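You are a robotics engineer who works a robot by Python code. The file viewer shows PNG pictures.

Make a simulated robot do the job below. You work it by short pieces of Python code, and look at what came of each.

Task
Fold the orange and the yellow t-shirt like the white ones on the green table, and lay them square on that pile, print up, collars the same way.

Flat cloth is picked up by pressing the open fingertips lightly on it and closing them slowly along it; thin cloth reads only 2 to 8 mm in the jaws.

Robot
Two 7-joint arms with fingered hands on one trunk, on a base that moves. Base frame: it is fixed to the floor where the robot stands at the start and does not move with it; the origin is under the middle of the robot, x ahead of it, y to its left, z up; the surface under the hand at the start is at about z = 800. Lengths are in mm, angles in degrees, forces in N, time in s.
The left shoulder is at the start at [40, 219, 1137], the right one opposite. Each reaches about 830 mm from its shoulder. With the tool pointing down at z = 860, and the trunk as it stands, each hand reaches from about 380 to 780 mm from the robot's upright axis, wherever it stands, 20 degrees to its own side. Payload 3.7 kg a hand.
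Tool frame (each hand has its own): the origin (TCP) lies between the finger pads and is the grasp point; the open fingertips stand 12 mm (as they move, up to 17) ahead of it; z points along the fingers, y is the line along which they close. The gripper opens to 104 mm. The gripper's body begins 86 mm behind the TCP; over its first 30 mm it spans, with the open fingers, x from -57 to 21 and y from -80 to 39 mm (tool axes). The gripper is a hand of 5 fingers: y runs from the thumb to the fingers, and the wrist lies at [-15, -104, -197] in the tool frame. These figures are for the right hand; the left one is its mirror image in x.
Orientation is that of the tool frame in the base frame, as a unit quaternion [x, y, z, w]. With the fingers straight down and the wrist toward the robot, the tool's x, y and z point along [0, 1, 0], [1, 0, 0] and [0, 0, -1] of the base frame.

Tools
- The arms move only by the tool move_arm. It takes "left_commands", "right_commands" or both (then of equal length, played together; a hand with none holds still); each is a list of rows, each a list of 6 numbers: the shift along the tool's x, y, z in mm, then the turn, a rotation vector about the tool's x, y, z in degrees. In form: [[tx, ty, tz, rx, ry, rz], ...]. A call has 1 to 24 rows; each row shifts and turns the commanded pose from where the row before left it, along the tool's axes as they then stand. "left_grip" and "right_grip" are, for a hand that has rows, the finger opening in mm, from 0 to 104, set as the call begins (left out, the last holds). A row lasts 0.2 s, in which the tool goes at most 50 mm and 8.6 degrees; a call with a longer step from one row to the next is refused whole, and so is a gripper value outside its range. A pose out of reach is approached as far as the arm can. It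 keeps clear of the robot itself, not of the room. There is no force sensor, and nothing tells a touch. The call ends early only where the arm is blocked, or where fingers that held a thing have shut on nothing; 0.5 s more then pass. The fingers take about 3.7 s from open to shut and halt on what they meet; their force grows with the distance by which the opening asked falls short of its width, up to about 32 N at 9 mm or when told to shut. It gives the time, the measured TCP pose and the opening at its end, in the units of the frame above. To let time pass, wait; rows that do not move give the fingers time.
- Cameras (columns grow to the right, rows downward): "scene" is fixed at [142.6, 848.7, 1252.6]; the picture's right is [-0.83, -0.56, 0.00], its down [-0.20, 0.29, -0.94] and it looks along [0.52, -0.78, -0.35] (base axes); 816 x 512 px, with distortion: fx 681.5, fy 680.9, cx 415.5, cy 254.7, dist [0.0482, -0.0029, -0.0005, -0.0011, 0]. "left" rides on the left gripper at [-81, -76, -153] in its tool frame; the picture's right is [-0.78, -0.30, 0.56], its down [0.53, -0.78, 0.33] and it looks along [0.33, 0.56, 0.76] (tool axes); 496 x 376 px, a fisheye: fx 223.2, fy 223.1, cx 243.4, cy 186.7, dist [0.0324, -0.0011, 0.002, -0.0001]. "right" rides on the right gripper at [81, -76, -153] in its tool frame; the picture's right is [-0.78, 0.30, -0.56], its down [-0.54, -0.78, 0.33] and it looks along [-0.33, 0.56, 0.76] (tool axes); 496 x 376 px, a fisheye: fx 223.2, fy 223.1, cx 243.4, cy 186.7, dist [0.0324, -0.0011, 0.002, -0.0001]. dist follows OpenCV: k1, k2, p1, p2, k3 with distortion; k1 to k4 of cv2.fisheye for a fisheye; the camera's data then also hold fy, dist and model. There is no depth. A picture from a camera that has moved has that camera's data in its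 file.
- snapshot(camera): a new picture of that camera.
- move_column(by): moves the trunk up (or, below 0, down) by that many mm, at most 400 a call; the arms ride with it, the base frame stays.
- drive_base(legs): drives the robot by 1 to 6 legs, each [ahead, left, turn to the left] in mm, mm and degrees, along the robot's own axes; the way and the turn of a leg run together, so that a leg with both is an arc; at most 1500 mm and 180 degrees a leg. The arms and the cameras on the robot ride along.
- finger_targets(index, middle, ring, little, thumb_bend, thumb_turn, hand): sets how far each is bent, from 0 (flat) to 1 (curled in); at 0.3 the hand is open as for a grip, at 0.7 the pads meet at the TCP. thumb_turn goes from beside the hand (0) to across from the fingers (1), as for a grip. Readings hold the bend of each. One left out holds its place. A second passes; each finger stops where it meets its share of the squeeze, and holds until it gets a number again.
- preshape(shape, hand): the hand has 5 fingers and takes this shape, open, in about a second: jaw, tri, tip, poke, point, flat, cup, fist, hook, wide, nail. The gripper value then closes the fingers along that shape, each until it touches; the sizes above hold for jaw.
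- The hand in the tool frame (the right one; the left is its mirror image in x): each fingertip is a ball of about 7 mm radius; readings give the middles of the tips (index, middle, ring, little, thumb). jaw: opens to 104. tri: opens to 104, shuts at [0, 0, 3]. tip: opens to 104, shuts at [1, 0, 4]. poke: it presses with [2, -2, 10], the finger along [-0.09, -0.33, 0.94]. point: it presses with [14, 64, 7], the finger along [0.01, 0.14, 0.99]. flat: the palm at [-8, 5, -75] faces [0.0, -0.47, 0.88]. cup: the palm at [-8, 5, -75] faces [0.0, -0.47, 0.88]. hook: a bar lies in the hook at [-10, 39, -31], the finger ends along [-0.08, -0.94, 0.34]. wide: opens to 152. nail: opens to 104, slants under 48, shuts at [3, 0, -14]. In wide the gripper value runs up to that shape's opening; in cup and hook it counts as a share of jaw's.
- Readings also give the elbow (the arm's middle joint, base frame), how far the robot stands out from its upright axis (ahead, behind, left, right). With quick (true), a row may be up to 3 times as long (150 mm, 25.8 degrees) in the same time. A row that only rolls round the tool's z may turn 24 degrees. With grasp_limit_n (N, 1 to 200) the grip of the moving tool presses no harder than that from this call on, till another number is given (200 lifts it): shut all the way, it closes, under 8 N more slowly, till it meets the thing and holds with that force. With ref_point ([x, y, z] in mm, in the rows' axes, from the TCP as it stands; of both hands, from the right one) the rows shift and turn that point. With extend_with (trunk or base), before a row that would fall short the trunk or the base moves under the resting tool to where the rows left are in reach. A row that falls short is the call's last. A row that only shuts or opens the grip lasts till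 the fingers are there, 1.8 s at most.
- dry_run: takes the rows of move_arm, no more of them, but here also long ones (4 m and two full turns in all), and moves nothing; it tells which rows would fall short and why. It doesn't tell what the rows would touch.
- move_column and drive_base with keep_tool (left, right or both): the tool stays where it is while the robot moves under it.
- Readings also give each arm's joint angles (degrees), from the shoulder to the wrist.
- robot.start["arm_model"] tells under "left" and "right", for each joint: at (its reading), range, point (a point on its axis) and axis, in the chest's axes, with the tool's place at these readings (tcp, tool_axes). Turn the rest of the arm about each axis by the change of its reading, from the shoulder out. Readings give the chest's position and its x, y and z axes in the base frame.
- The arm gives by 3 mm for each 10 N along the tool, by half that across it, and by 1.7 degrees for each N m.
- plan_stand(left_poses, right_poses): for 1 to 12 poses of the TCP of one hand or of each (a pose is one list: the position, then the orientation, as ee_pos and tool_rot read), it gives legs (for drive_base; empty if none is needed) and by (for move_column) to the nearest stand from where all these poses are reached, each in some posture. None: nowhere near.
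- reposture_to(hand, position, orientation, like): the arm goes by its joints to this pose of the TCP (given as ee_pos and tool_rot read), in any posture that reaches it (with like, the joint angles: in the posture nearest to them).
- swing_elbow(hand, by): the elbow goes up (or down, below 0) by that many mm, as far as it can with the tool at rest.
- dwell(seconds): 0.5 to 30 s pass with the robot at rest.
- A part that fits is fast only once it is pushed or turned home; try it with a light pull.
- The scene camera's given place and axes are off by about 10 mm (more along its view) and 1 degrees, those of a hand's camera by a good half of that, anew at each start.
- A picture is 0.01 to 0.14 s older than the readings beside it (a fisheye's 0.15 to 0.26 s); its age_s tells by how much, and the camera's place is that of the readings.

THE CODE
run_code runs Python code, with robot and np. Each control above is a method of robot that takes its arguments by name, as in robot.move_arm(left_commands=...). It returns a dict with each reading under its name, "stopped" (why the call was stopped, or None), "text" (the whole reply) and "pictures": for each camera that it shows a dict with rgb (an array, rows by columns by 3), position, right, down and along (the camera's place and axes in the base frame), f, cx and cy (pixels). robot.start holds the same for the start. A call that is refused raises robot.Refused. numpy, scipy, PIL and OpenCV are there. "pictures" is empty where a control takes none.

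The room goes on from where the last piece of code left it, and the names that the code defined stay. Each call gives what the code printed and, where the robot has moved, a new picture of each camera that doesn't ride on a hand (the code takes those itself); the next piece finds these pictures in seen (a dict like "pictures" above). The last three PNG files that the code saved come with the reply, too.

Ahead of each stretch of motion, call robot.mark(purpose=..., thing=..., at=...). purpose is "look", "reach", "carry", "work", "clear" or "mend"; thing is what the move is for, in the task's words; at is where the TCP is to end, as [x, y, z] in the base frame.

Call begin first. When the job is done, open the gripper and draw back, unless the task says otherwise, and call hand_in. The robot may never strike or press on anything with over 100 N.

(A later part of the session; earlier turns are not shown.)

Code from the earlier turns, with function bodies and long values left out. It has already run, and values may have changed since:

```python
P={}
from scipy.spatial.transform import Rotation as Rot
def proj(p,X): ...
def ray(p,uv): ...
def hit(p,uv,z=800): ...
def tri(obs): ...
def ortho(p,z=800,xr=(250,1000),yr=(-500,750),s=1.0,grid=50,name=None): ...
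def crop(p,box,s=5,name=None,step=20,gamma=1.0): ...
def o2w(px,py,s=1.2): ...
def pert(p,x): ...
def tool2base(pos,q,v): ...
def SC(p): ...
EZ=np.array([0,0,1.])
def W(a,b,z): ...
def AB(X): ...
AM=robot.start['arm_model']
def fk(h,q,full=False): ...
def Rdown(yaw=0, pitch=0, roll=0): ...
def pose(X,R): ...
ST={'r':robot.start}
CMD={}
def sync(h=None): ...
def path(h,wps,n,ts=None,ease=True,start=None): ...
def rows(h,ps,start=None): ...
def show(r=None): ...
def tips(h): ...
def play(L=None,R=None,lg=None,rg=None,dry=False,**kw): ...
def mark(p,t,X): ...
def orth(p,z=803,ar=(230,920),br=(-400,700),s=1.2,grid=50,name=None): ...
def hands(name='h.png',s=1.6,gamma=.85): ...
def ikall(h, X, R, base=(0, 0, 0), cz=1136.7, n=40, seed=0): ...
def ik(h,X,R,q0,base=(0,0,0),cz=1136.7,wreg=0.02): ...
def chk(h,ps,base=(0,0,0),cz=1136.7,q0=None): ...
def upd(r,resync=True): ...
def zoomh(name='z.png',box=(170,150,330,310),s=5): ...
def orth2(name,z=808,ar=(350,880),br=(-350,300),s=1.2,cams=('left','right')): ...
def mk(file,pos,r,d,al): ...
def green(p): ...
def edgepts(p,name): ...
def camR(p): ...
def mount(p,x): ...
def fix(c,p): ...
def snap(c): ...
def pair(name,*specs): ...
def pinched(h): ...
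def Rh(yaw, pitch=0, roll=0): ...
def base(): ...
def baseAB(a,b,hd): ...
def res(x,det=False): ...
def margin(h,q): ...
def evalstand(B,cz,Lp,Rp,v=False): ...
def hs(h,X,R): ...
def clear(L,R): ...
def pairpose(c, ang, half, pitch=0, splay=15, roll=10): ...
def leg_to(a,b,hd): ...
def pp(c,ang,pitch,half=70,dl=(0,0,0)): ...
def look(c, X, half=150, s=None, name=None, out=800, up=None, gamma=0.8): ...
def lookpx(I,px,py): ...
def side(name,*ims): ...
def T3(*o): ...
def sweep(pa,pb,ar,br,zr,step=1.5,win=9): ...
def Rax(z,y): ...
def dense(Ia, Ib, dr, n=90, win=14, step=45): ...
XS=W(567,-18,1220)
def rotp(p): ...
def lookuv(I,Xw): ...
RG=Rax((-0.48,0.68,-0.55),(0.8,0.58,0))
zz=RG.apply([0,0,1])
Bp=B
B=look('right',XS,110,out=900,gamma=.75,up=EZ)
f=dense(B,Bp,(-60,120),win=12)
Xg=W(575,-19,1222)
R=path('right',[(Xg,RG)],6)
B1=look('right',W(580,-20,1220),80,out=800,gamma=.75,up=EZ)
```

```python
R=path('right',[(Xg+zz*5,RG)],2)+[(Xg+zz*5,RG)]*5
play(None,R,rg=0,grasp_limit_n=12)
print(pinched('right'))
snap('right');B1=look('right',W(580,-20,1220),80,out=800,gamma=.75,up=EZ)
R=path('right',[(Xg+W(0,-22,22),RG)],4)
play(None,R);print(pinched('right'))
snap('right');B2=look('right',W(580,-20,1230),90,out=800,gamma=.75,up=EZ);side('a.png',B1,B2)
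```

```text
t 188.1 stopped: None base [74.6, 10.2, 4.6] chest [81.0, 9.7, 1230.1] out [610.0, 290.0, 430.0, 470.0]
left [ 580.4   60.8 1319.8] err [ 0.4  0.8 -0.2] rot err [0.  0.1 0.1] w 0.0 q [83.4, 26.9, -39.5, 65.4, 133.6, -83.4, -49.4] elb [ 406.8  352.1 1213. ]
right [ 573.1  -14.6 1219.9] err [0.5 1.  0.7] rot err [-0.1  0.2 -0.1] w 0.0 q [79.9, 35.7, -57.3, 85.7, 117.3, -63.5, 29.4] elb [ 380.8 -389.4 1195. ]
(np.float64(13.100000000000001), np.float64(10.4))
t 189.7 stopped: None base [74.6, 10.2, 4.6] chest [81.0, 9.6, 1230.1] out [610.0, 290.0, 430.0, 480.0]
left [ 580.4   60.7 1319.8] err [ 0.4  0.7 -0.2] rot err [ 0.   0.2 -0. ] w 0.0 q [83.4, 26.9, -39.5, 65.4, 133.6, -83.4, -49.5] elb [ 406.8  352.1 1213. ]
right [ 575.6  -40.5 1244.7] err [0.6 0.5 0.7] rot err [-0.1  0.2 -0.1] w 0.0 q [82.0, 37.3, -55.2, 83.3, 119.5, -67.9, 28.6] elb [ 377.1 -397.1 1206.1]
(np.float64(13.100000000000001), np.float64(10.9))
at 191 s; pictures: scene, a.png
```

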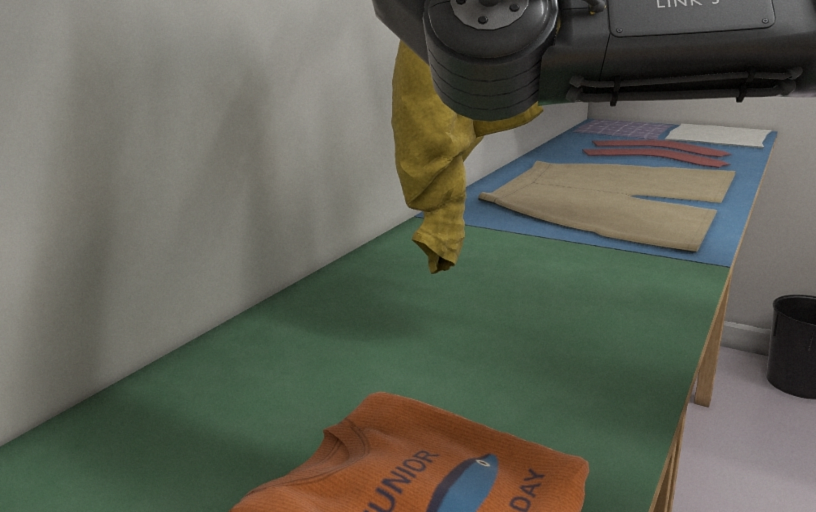

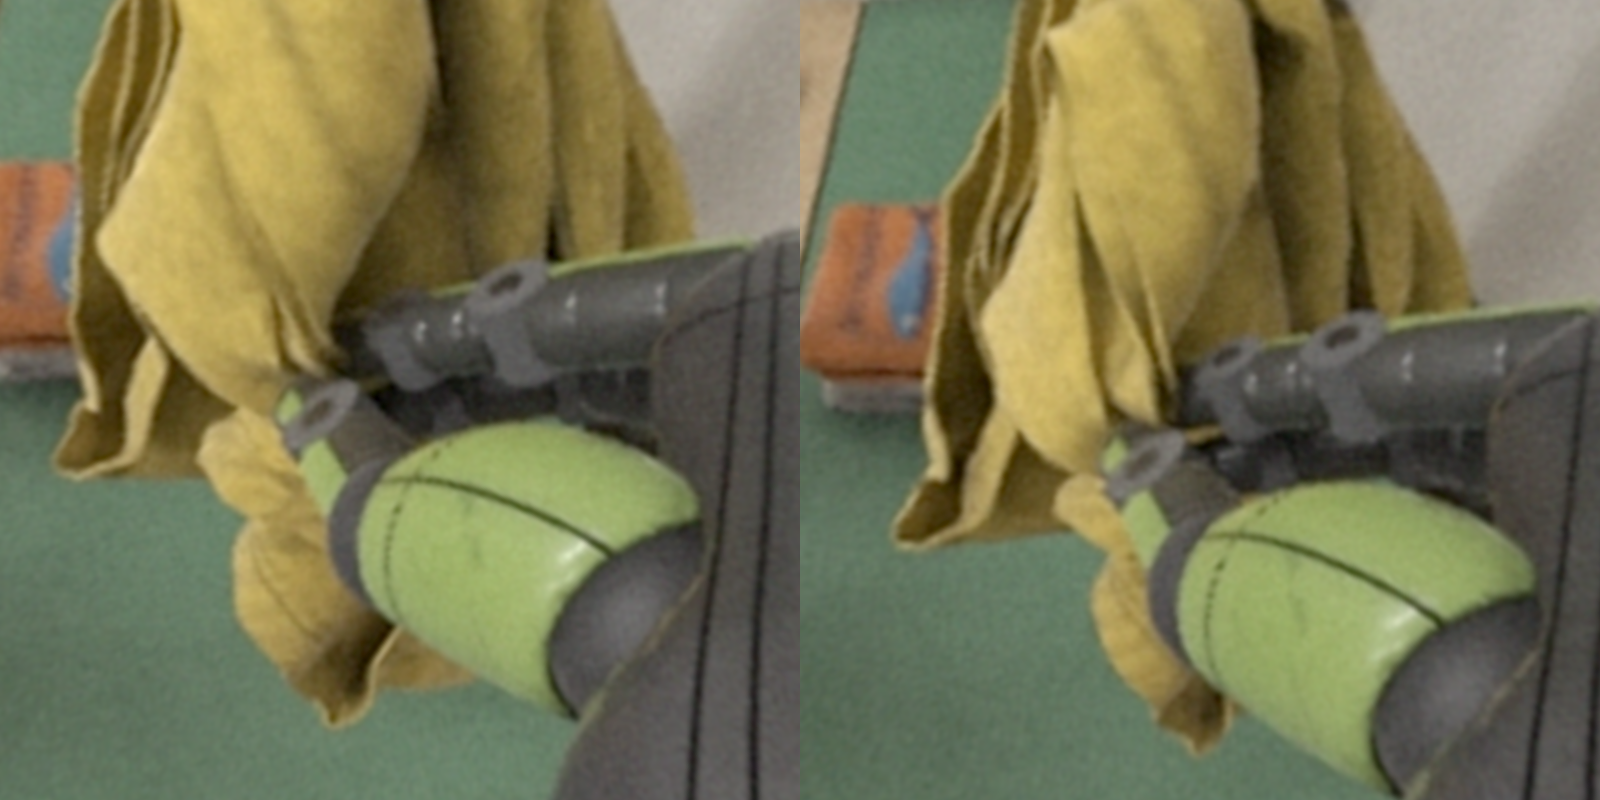

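```python
RT=Rax((0.15,0.75,-0.65),(1,0,0.2))
mark('work','yellow t-shirt, let it hang from one sleeve tip',W(585,-60,1420))
R=path('right',[(W(578,-62,1320),RG),(W(582,-48,1385),RT)],10)
play(None,R,dry=True);print(clear(None,R))
play(None,R);print(pinched('right'))
snap('right');B2=look('right',W(580,20,1280),170,out=800,gamma=.75,up=EZ);B2.save('a.png')
```

```text
right_commands 10 max step 34.7 6.3
every row is in reach
right fingertips at the last pose, as now bent (base frame): [[587.0, 11.0, 1388.0], [588.0, 1.0, 1375.0], [589.0, -13.0, 1366.0], [593.0, -33.0, 1362.0], [576.0, 7.0, 1381.0]]
[69, 62, 59, 60, 62, 64, 66, 67, 65, 63]
t 193.4 stopped: None base [74.6, 10.2, 4.6] chest [80.5, 9.7, 1230.0] out [610.0, 290.0, 420.0, 500.0]
left [ 580.4   60.6 1319.9] err [ 0.4  0.6 -0.1] rot err [0.  0.1 0.1] w 0.0 q [83.5, 26.8, -39.5, 65.2, 133.6, -83.5, -49.5] elb [ 406.8  352.1 1213. ]
right [ 582.3  -47.6 1385.9] err [0.3 0.4 0.9] rot err [-0.  -0.1 -0.2] w 0.0 q [109.4, 43.4, -65.7, 101.7, 84.5, -61.7, 80.3] elb [ 341.9 -422.2 1319. ]
(np.float64(11.3), np.float64(7.6))
at 194 s; pictures: scene, a.png
```

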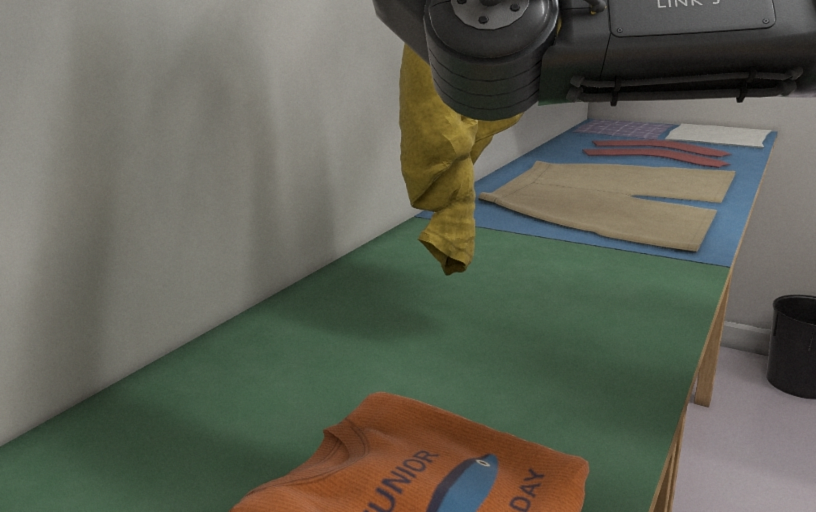

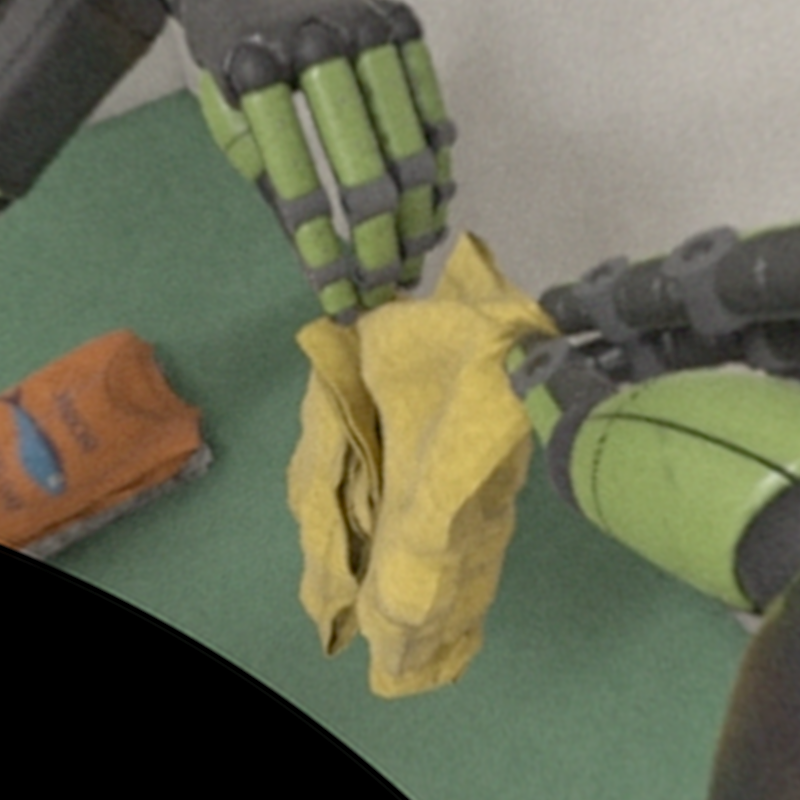

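```python
L=path('left',[(W(580,35,1305),Rh(-100,45))],3)
play(L)
print(pinched('right'))
L=[CMD['left']]*5+path('left',[(W(580,120,1330),Rh(-95,42)),(W(560,260,1180),Rh(-70,30)),(W(560,260,1030),Rh(-62,30))],17)
play(L,lg=50)
print(pinched('right'));tips('right')
snap('scene');snap('left');snap('right')
XH=W(585,-45,1060)
A=look('scene',XH,280,out=900,gamma=.7);B=look('left',XH,300,out=900,gamma=.75);side('a.png',A,B)
hands('h.png')
```

```text
t 196.3 stopped: None base [74.6, 10.2, 4.6] chest [80.6, 9.4, 1230.0] out [610.0, 290.0, 420.0, 500.0]
left [ 580.3   35.4 1304.7] err [ 0.3  0.4 -0.3] rot err [0.  0.1 0.1] w 0.0 q [81.5, 25.0, -40.1, 67.5, 131.8, -80.4, -49.6] elb [ 410.1  343.  1202.1]
right [ 582.3  -47.5 1385.7] err [0.3 0.5 0.7] rot err [-0.   0.  -0.1] w 0.0 q [109.3, 43.3, -65.7, 101.6, 84.6, -61.7, 80.2] elb [ 341.9 -422.2 1319. ]
(np.float64(11.3), np.float64(7.6))
t 203.0 stopped: None base [74.6, 10.2, 4.6] chest [79.3, 10.8, 1229.0] out [540.0, 290.0, 580.0, 500.0]
left [ 560.2  260.  1029.9] err [ 0.2  0.  -0.1] rot err [-0.1  0.2 -0.1] w 48.8 q [36.7, 70.7, -38.6, 98.4, 131.0, -47.7, -64.3] elb [ 200.5  516.3 1145.9]
right [ 582.5  -45.9 1385.7] err [0.5 2.1 0.7] rot err [-0.   0.  -0.1] w 0.0 q [109.3, 43.2, -65.7, 101.2, 84.7, -61.7, 80.0] elb [ 343.  -421.2 1318.3]
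(np.float64(11.3), np.float64(7.6))
right tool [[5.5, 3.7, 4.0], [-10.8, 0.0, 3.8], [-27.1, -1.1, 0.2], [-42.9, 1.5, -12.1], [-1.6, -7.6, 3.8]] bend [0.7, 0.71, 0.72, 0.72, 0.7, 1.0]
   ab [[586.0, -39.3, 1387.9], [584.7, -50.2, 1375.3], [585.4, -63.7, 1365.5], [588.4, -83.5, 1362.4], [575.9, -44.0, 1380.5]]
at 205 s; pictures: scene, a.png, h.png
```

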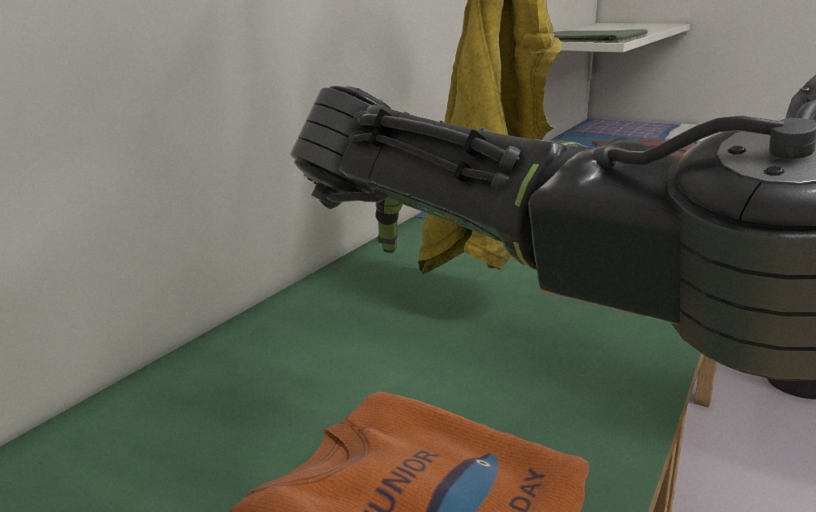

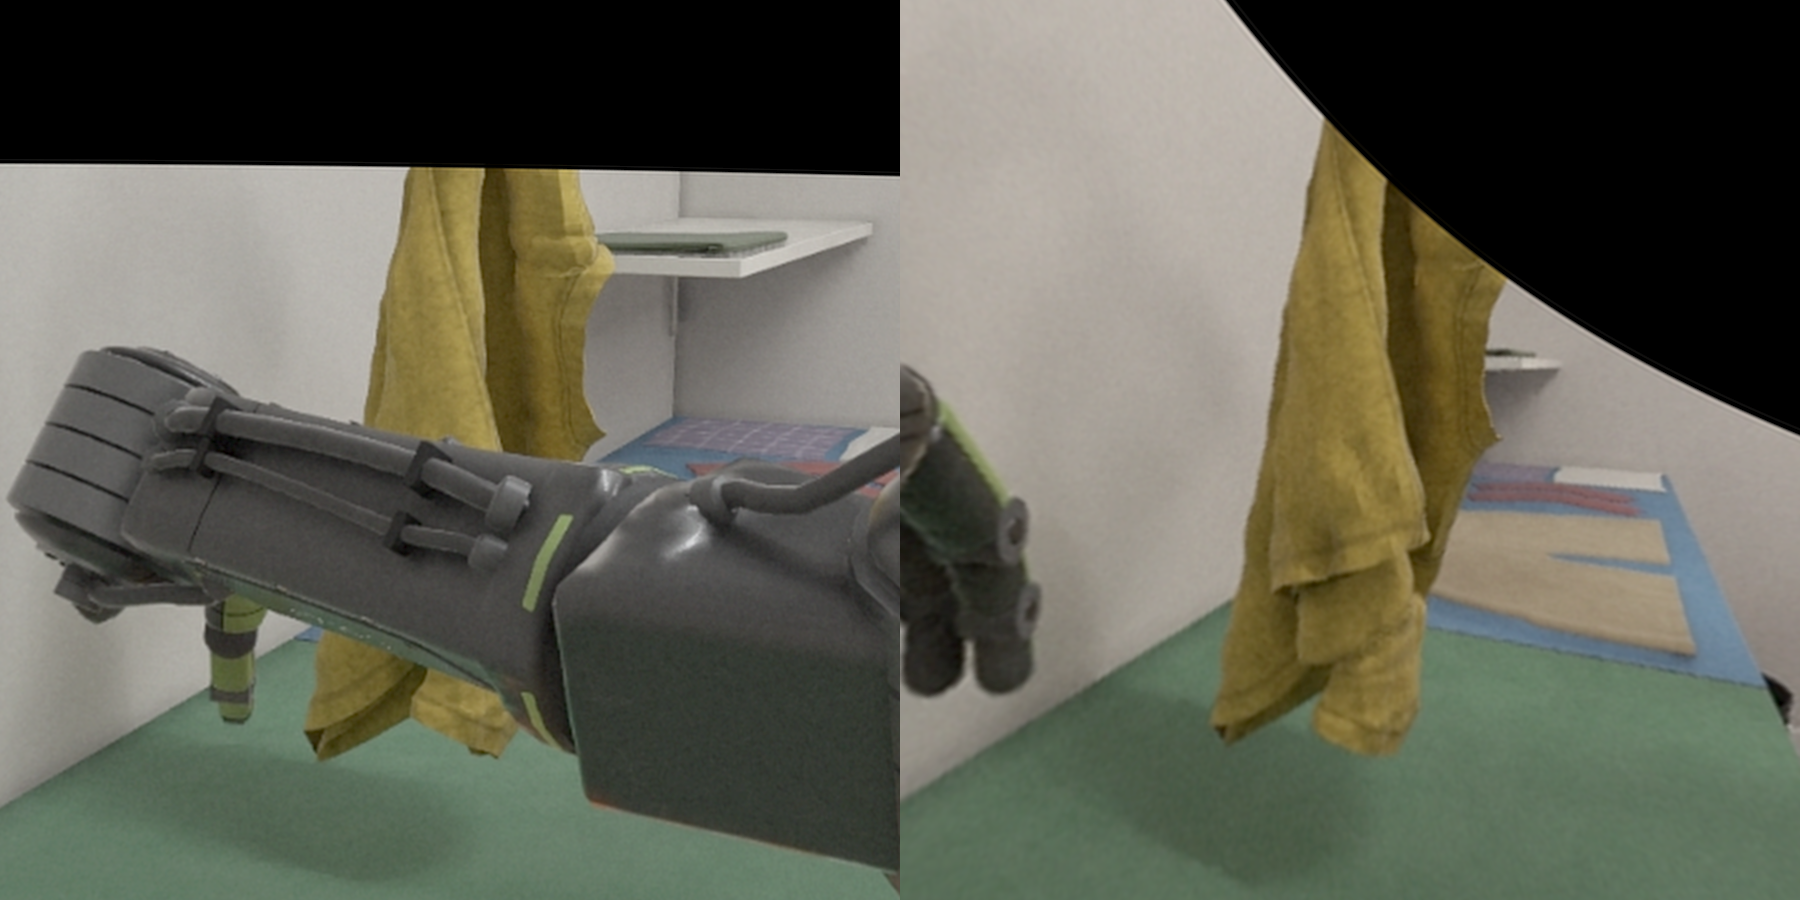

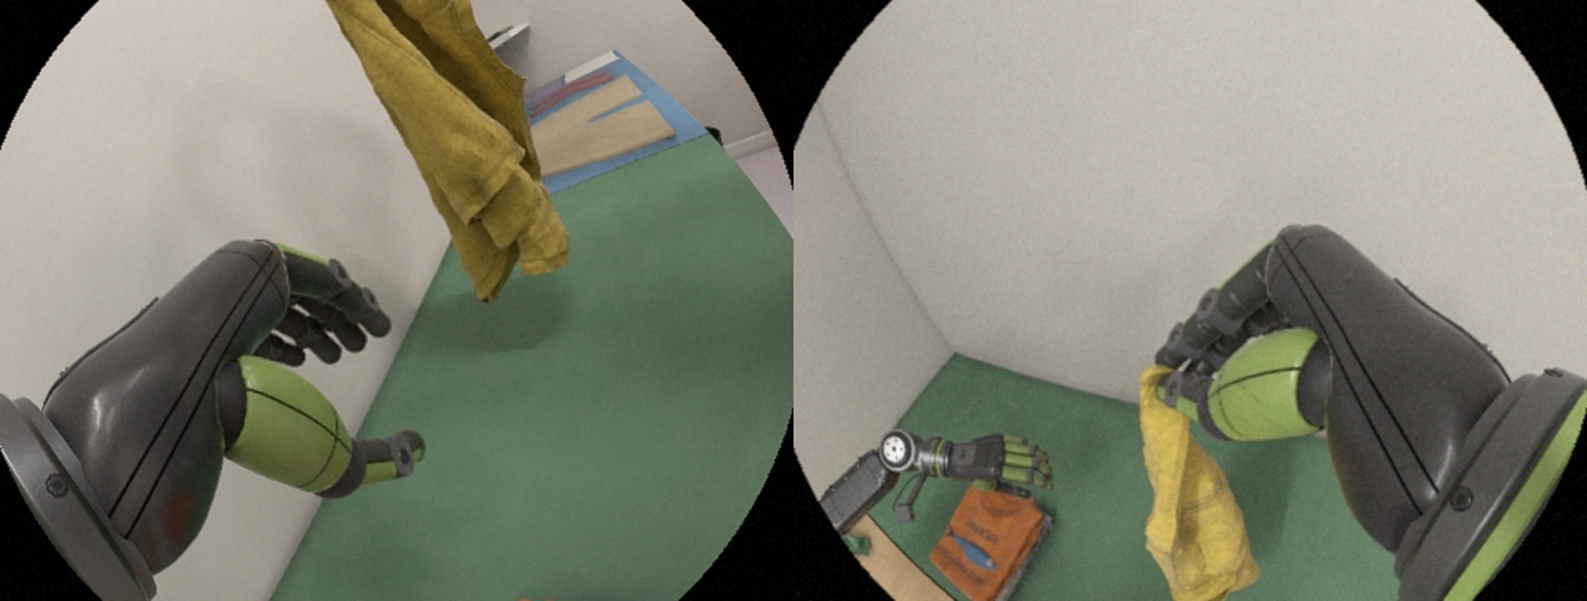

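```python
for n,a,b in [('collar low',(603,437),(600,438)),('collar up',(612,260),(606,275)),('H2',(320,760),(325,745)),('S2 left',(412,715),(413,718)),('S2 low',(498,757),(495,752)),('S2 b',(470,750),(465,752))]:
    print(n,T3(lookpx(A,*a),lookpx(B,*b)))
XS=W(560,-40,900)
A2=look('scene',XS,100,out=800,gamma=.7);B2=look('left',XS,100,out=800,gamma=.75);side('a.png',A2,B2)
```

```text
collar low ([487.7, -52.7, 1072.8], [1.1, 1.1])
collar up ([495.0, -91.0, 1175.5], [2.0, 2.0])
H2 ([646.0, 19.6, 869.5], [0.7, 0.7])
S2 left ([573.5, 37.6, 916.2], [0.1, 0.1])
S2 low ([534.8, 0.3, 881.8], [1.3, 1.3])
S2 b ([545.2, 22.0, 892.8], [2.2, 2.2])
at 205 s; pictures: a.png
```

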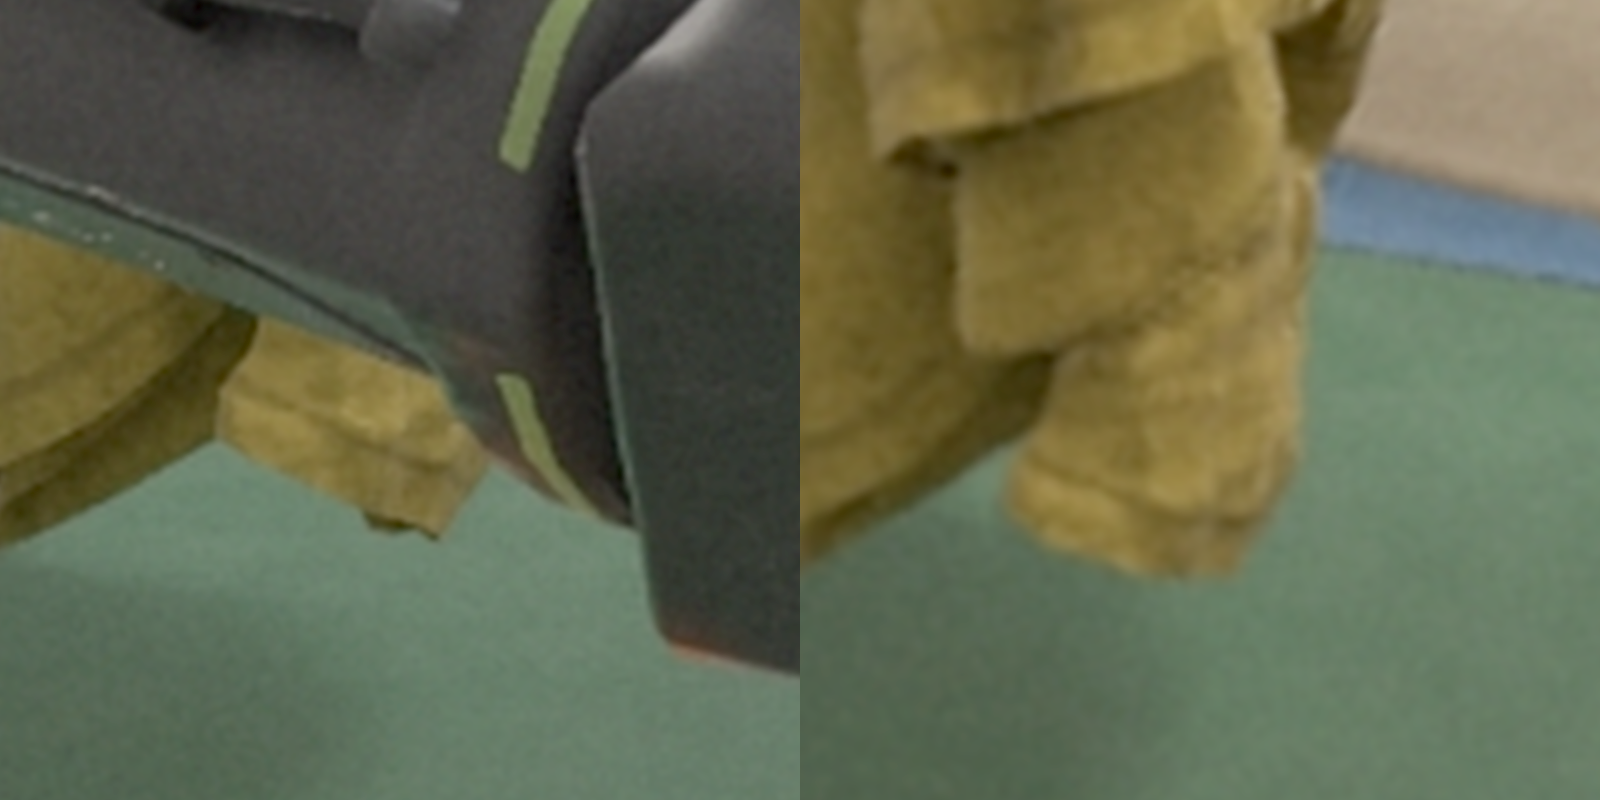

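```python
Rz=lambda d:Rot.from_euler('z',d,degrees=True)
RT2=Rz(-42)*RT
LG=Rax((0.52,-0.7,-0.45),(0.8,0.6,0))
mark('reach','yellow t-shirt, tip of the other sleeve',W(640,15,910))
L=path('left',[(W(560,120,965),LG)],16)
R=path('right',[(W(650,-50,1410),RT2)],16)
play(L,R,dry=True)
chk('left',[L[-1],(W(640,15,910),LG)],base(),1229);chk('right',[R[-1]],base(),1229)
play(L,R,lg=44)
print(pinched('right'))
snap('scene');snap('left');snap('right')
XS=W(640,10,950)
A=look('scene',XS,150,out=900,gamma=.7);B=look('left',XS,150,out=900,gamma=.75,up=EZ);side('a.png',A,B)
```

```text
left_commands 16 max step 10.6 6.9
right_commands 16 max step 5.0 2.9
every row is in reach
left fingertips at the last pose, as now bent (base frame): [[576.0, 186.0, 968.0], [571.0, 192.0, 953.0], [564.0, 199.0, 940.0], [553.0, 214.0, 933.0], [526.0, 145.0, 963.0]]
right fingertips at the last pose, as now bent (base frame): [[659.0, 12.0, 1413.0], [651.0, 3.0, 1400.0], [644.0, -8.0, 1391.0], [634.0, -25.0, 1387.0], [648.0, 14.0, 1406.0]]
left [560. 120. 965.] [ 47.  56. -82. 126. 164.  58. -20.] err 0.0 elbow [ 263.  472. 1098.]
left [640.  15. 910.] [ 38.  28. -69.  99. 162.  53. -33.] err 0.0 elbow [ 301.  352. 1006.]
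right [ 650.  -50. 1410.] [125.  25. -84.  91.  61. -84. 120.] err 0.0 elbow [ 352. -336. 1401.]
t 208.8 stopped: None base [74.6, 10.2, 4.6] chest [79.3, 10.4, 1229.9] out [590.0, 290.0, 530.0, 400.0]
left [561.3 119.7 963.9] err [ 1.3 -0.3 -1.1] rot err [-0.  -0.   0.1] w 44.5 q [51.5, 55.9, -88.3, 126.3, 162.9, 59.0, -17.2] elb [ 271.   472.7 1110.1]
right [ 650.7  -49.4 1410.8] err [0.7 0.6 0.8] rot err [-0.  0.  0.] w 0.0 q [121.6, 25.3, -78.4, 92.1, 57.3, -88.3, 118.1] elb [ 364.4 -335.8 1388. ]
(np.float64(11.0), np.float64(7.3))
at 210 s; pictures: scene, a.png
```

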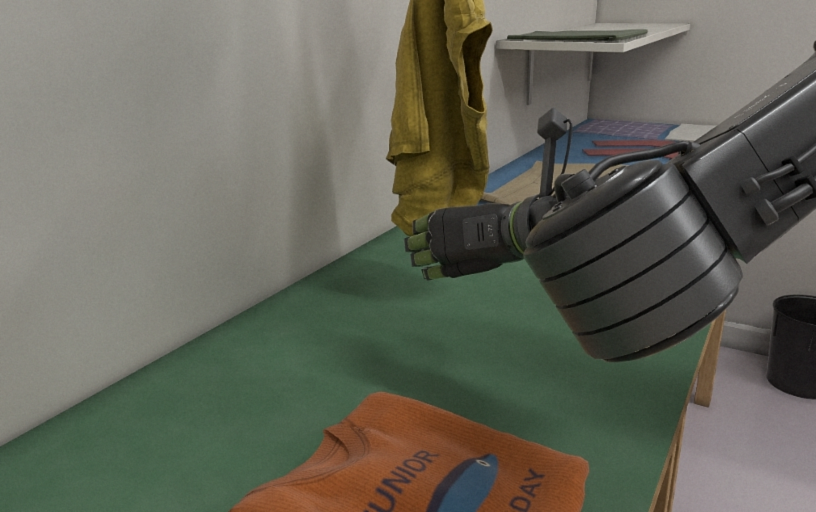

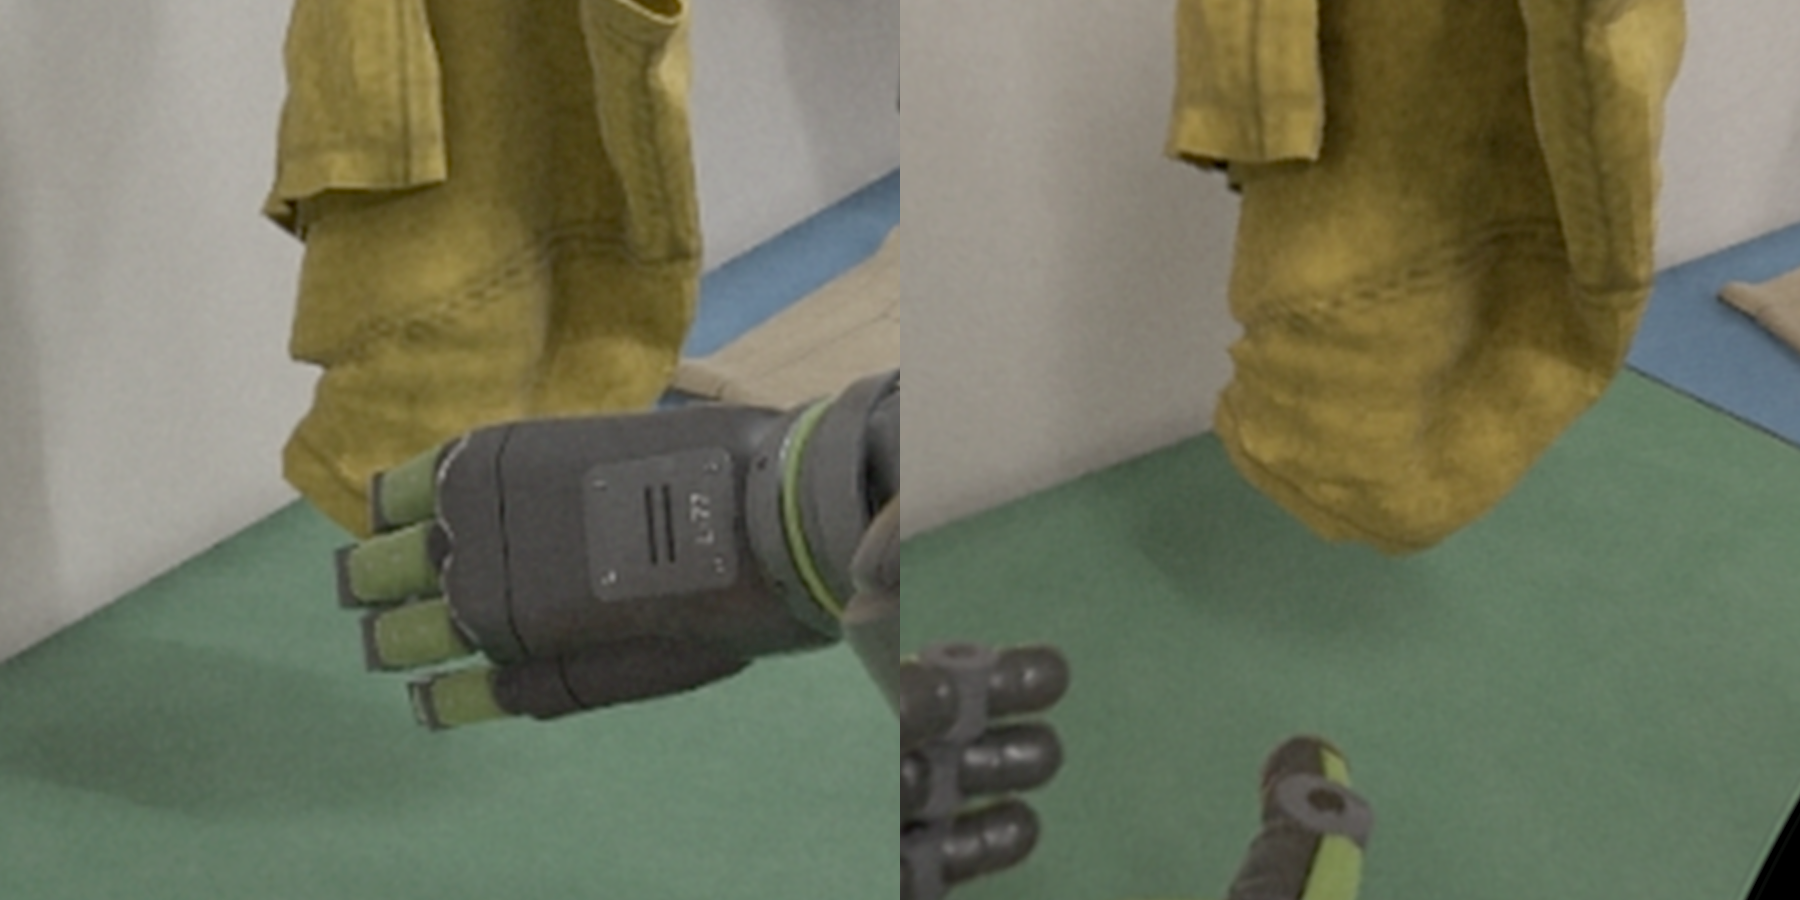

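```python
import time
for c in ['scene','left','right']: snap(c)
import PIL.Image as Im
Im.fromarray(P['scene']['rgb']).resize((1632,1024),Im.LANCZOS).save('s.png')
hands('h.png')
show(ST['r'])
```

```text
t 208.8 stopped: None base [74.6, 10.2, 4.6] chest [79.3, 10.4, 1229.9] out [590.0, 290.0, 530.0, 400.0]
left [561.3 119.7 963.9] err [ 1.3 -0.3 -1.1] rot err [-0.  -0.   0.1] w 44.5 q [51.5, 55.9, -88.3, 126.3, 162.9, 59.0, -17.2] elb [ 271.   472.7 1110.1]
right [ 650.7  -49.4 1410.8] err [0.7 0.6 0.8] rot err [-0.  0.  0.] w 0.0 q [121.6, 25.3, -78.4, 92.1, 57.3, -88.3, 118.1] elb [ 364.4 -335.8 1388. ]
at 210 s; pictures: s.png, h.png
```

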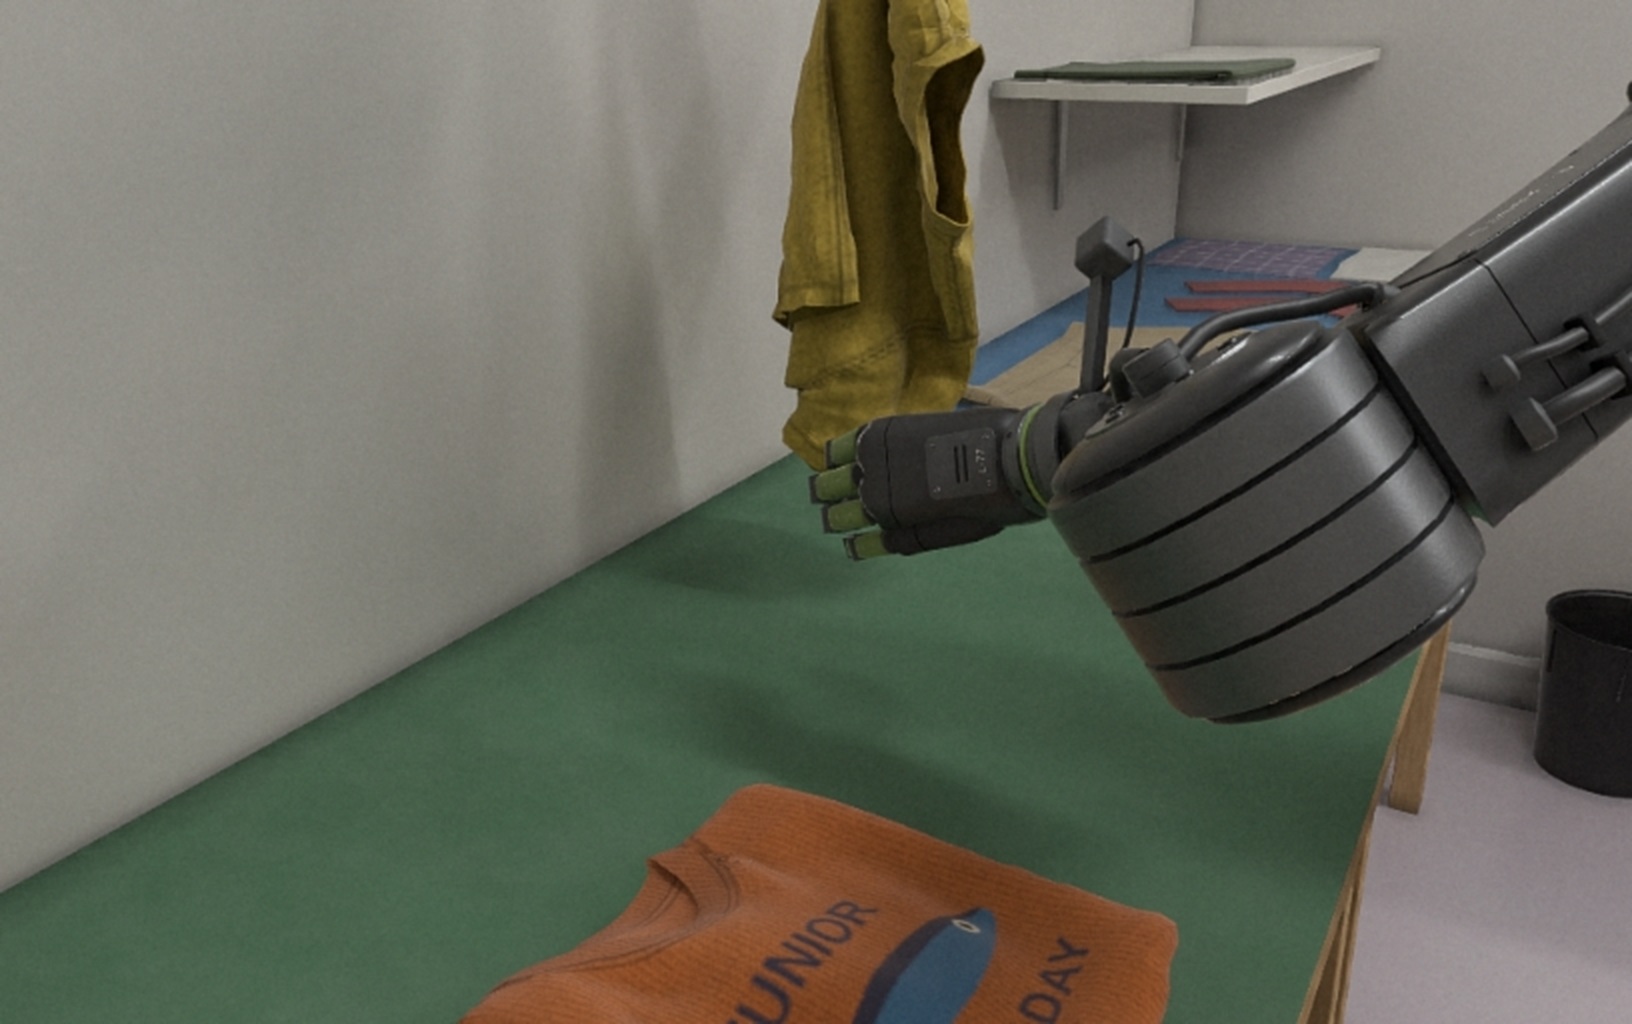

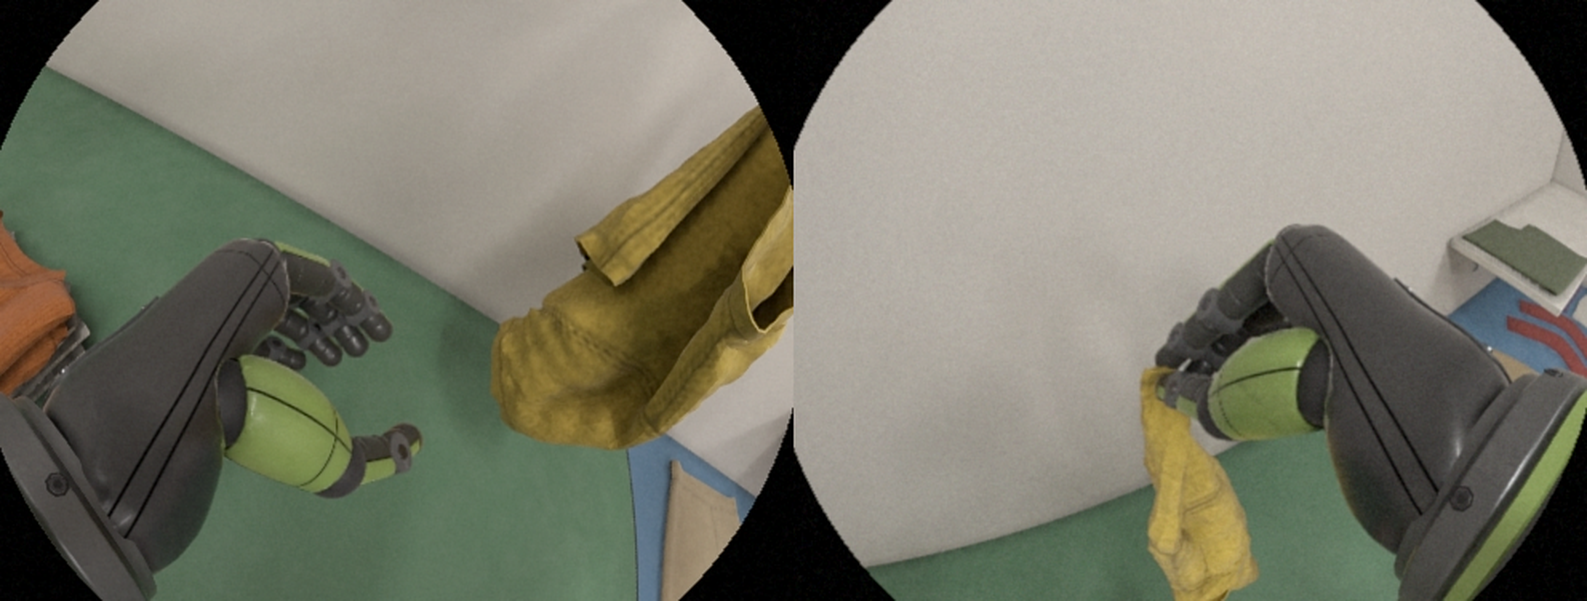

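```python
print(AM['left']['range'])
A=look('scene',W(640,10,980),half=150,out=900); B=look('left',W(640,10,980),half=150,out=900)
side('ab.png',A,B)
Cc=look('right',W(640,10,980),half=200,out=900,name='c.png')
print(AB(P['left']['position']),AB(P['right']['position']),AB(P['scene']['position']))
```

```text
[[-66.0, 170.0], [-23.0, 147.0], [-147.0, 147.0], [2.0, 144.0], [-164.0, 164.0], [-115.0, 115.0], [-172.0, 172.0]]
[ 454.3  152.5 1103.1] [ 534.8  -25.3 1547.3] [ 207.8  827.5 1248.6]
at 210 s; pictures: ab.png, c.png
```

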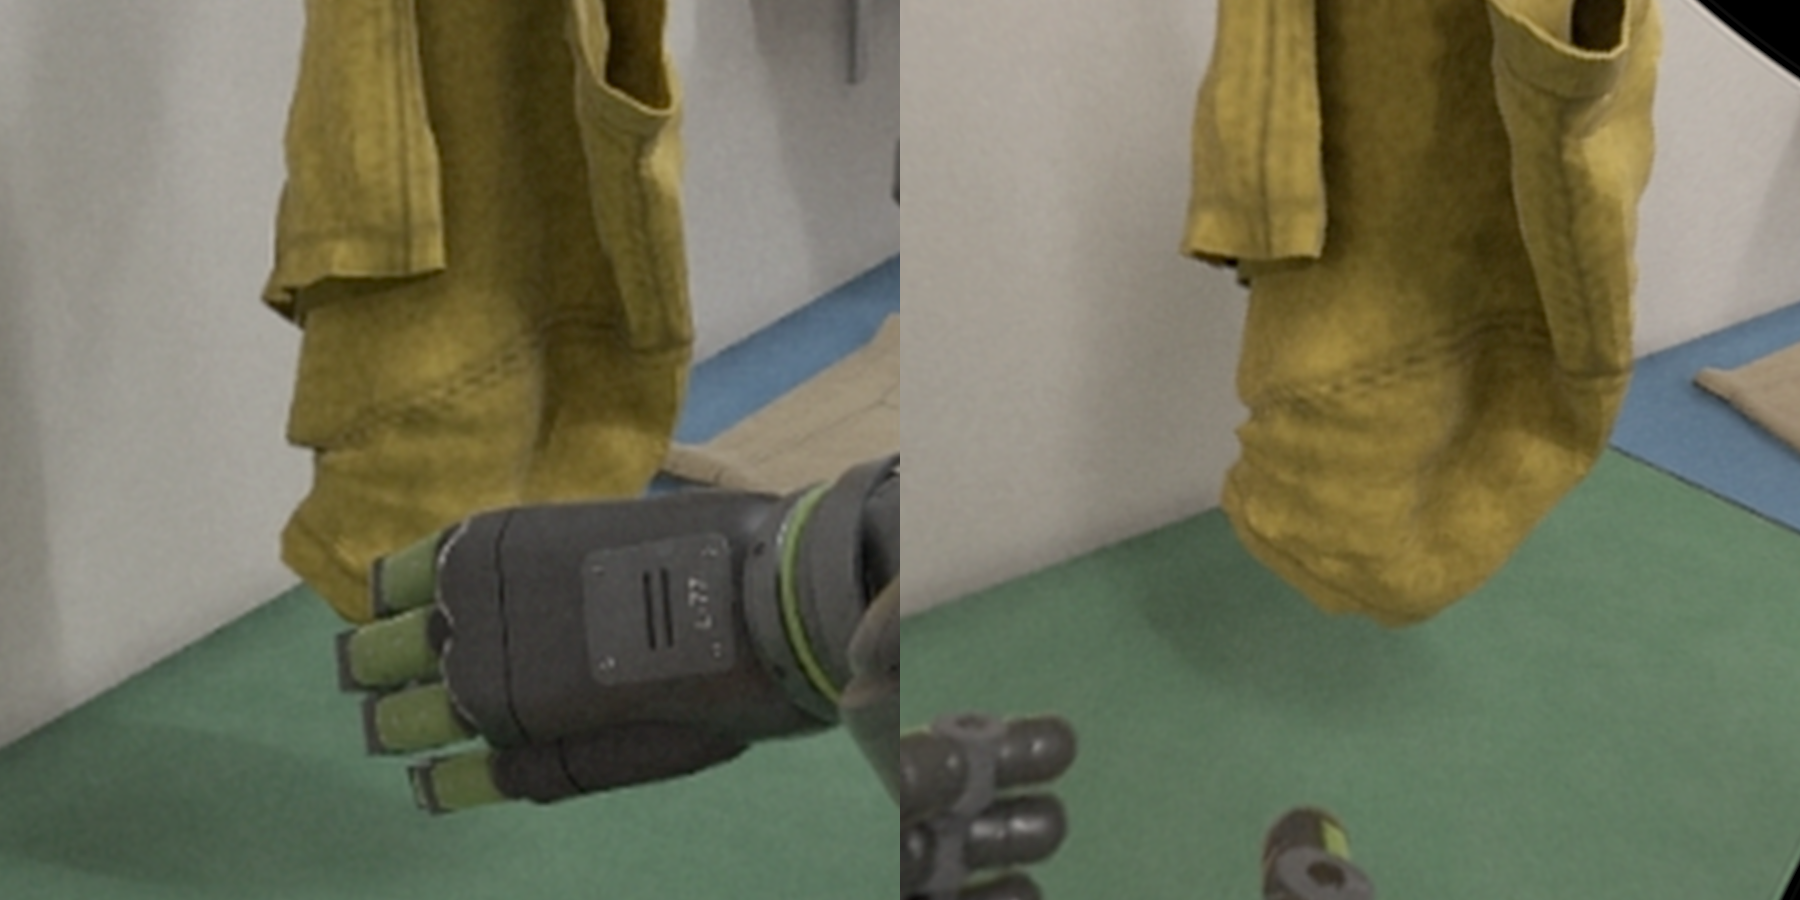

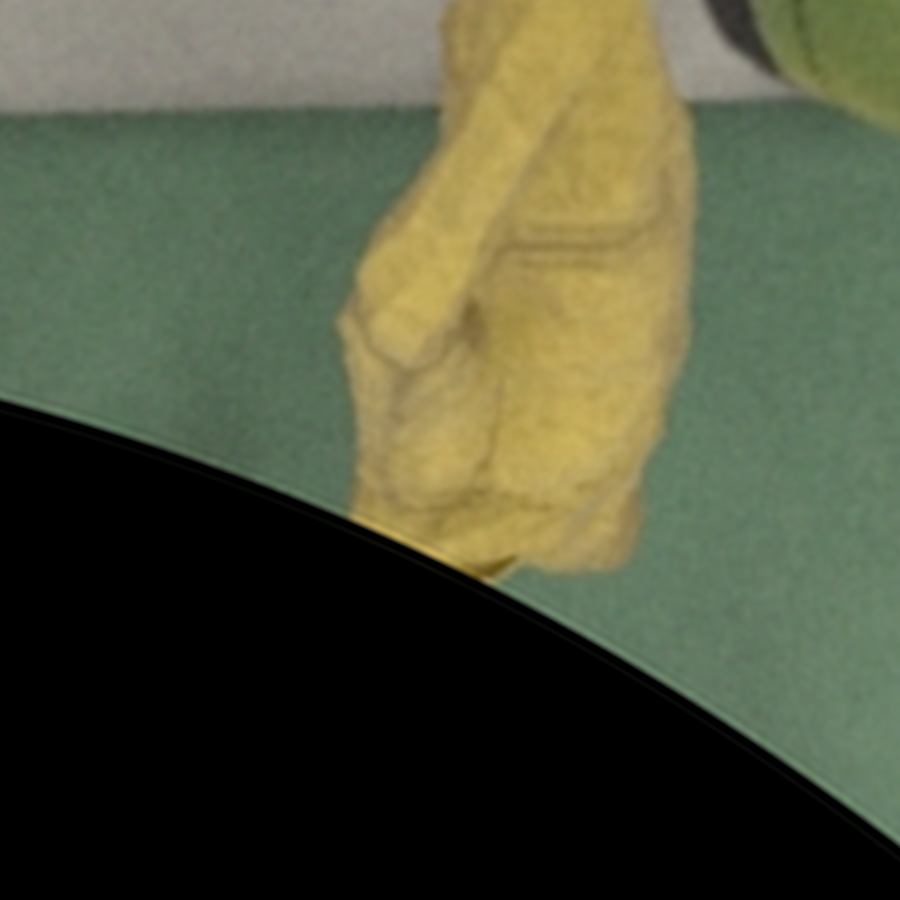

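```python
for nm,a,b in [('shoulder',(670,350),(700,377)),('neck',(645,135),(670,100)),('hem',(444,268),(422,257)),('hem2',(264,298),(282,250)),('low corner',(283,550),(322,497)),('armpit',(320,448),(350,412)),('seam mid',(465,378),(485,360))]:
    print(nm,T3(lookpx(A,*a),lookpx(B,*b)))
f=dense(B,A,(-80,80))
for px in [(380,450),(450,450),(520,450),(600,450),(660,450),(380,520),(450,520),(520,520),(580,520),(450,580),(500,600)]:
    print(px,f(*px))
B2=look('left',W(625,15,935),half=90,out=900,gamma=.7);A2=look('scene',W(625,15,935),half=90,out=900,gamma=.7)
side('ab.png',A2,B2)
```

```text
shoulder ([584.8, -44.2, 1009.5], [1.0, 1.0])
neck ([575.7, -1.4, 1089.7], [0.4, 0.4])
hem ([634.7, 23.9, 1046.3], [1.1, 1.1])
hem2 ([694.7, 37.7, 1035.8], [4.1, 4.1])
low corner ([692.8, 31.4, 943.4], [0.6, 0.6])
armpit ([683.9, 21.6, 979.1], [1.6, 1.6])
seam mid ([646.0, -10.6, 1002.0], [3.0, 3.0])
(380, 450) ([673.9, 16.7, 967.4], 0.57)
(450, 450) ([643.9, 6.3, 976.6], 0.7)
(520, 450) ([621.4, -4.7, 982.5], 0.81)
(600, 450) ([613.7, -35.6, 975.8], 0.86)
(660, 450) ([599.8, -48.5, 977.5], 0.91)
(380, 520) ([664.5, 23.8, 944.9], 0.64)
(450, 520) ([637.6, 11.2, 953.7], 0.35)
(520, 520) ([587.6, 25.8, 985.1], 0.15)
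(580, 520) ([571.5, 19.7, 990.9], 0.72)
(450, 580) ([598.8, 41.1, 965.0], 0.45)
(500, 600) ([591.5, 29.0, 956.3], 0.6)
at 210 s; pictures: ab.png
```

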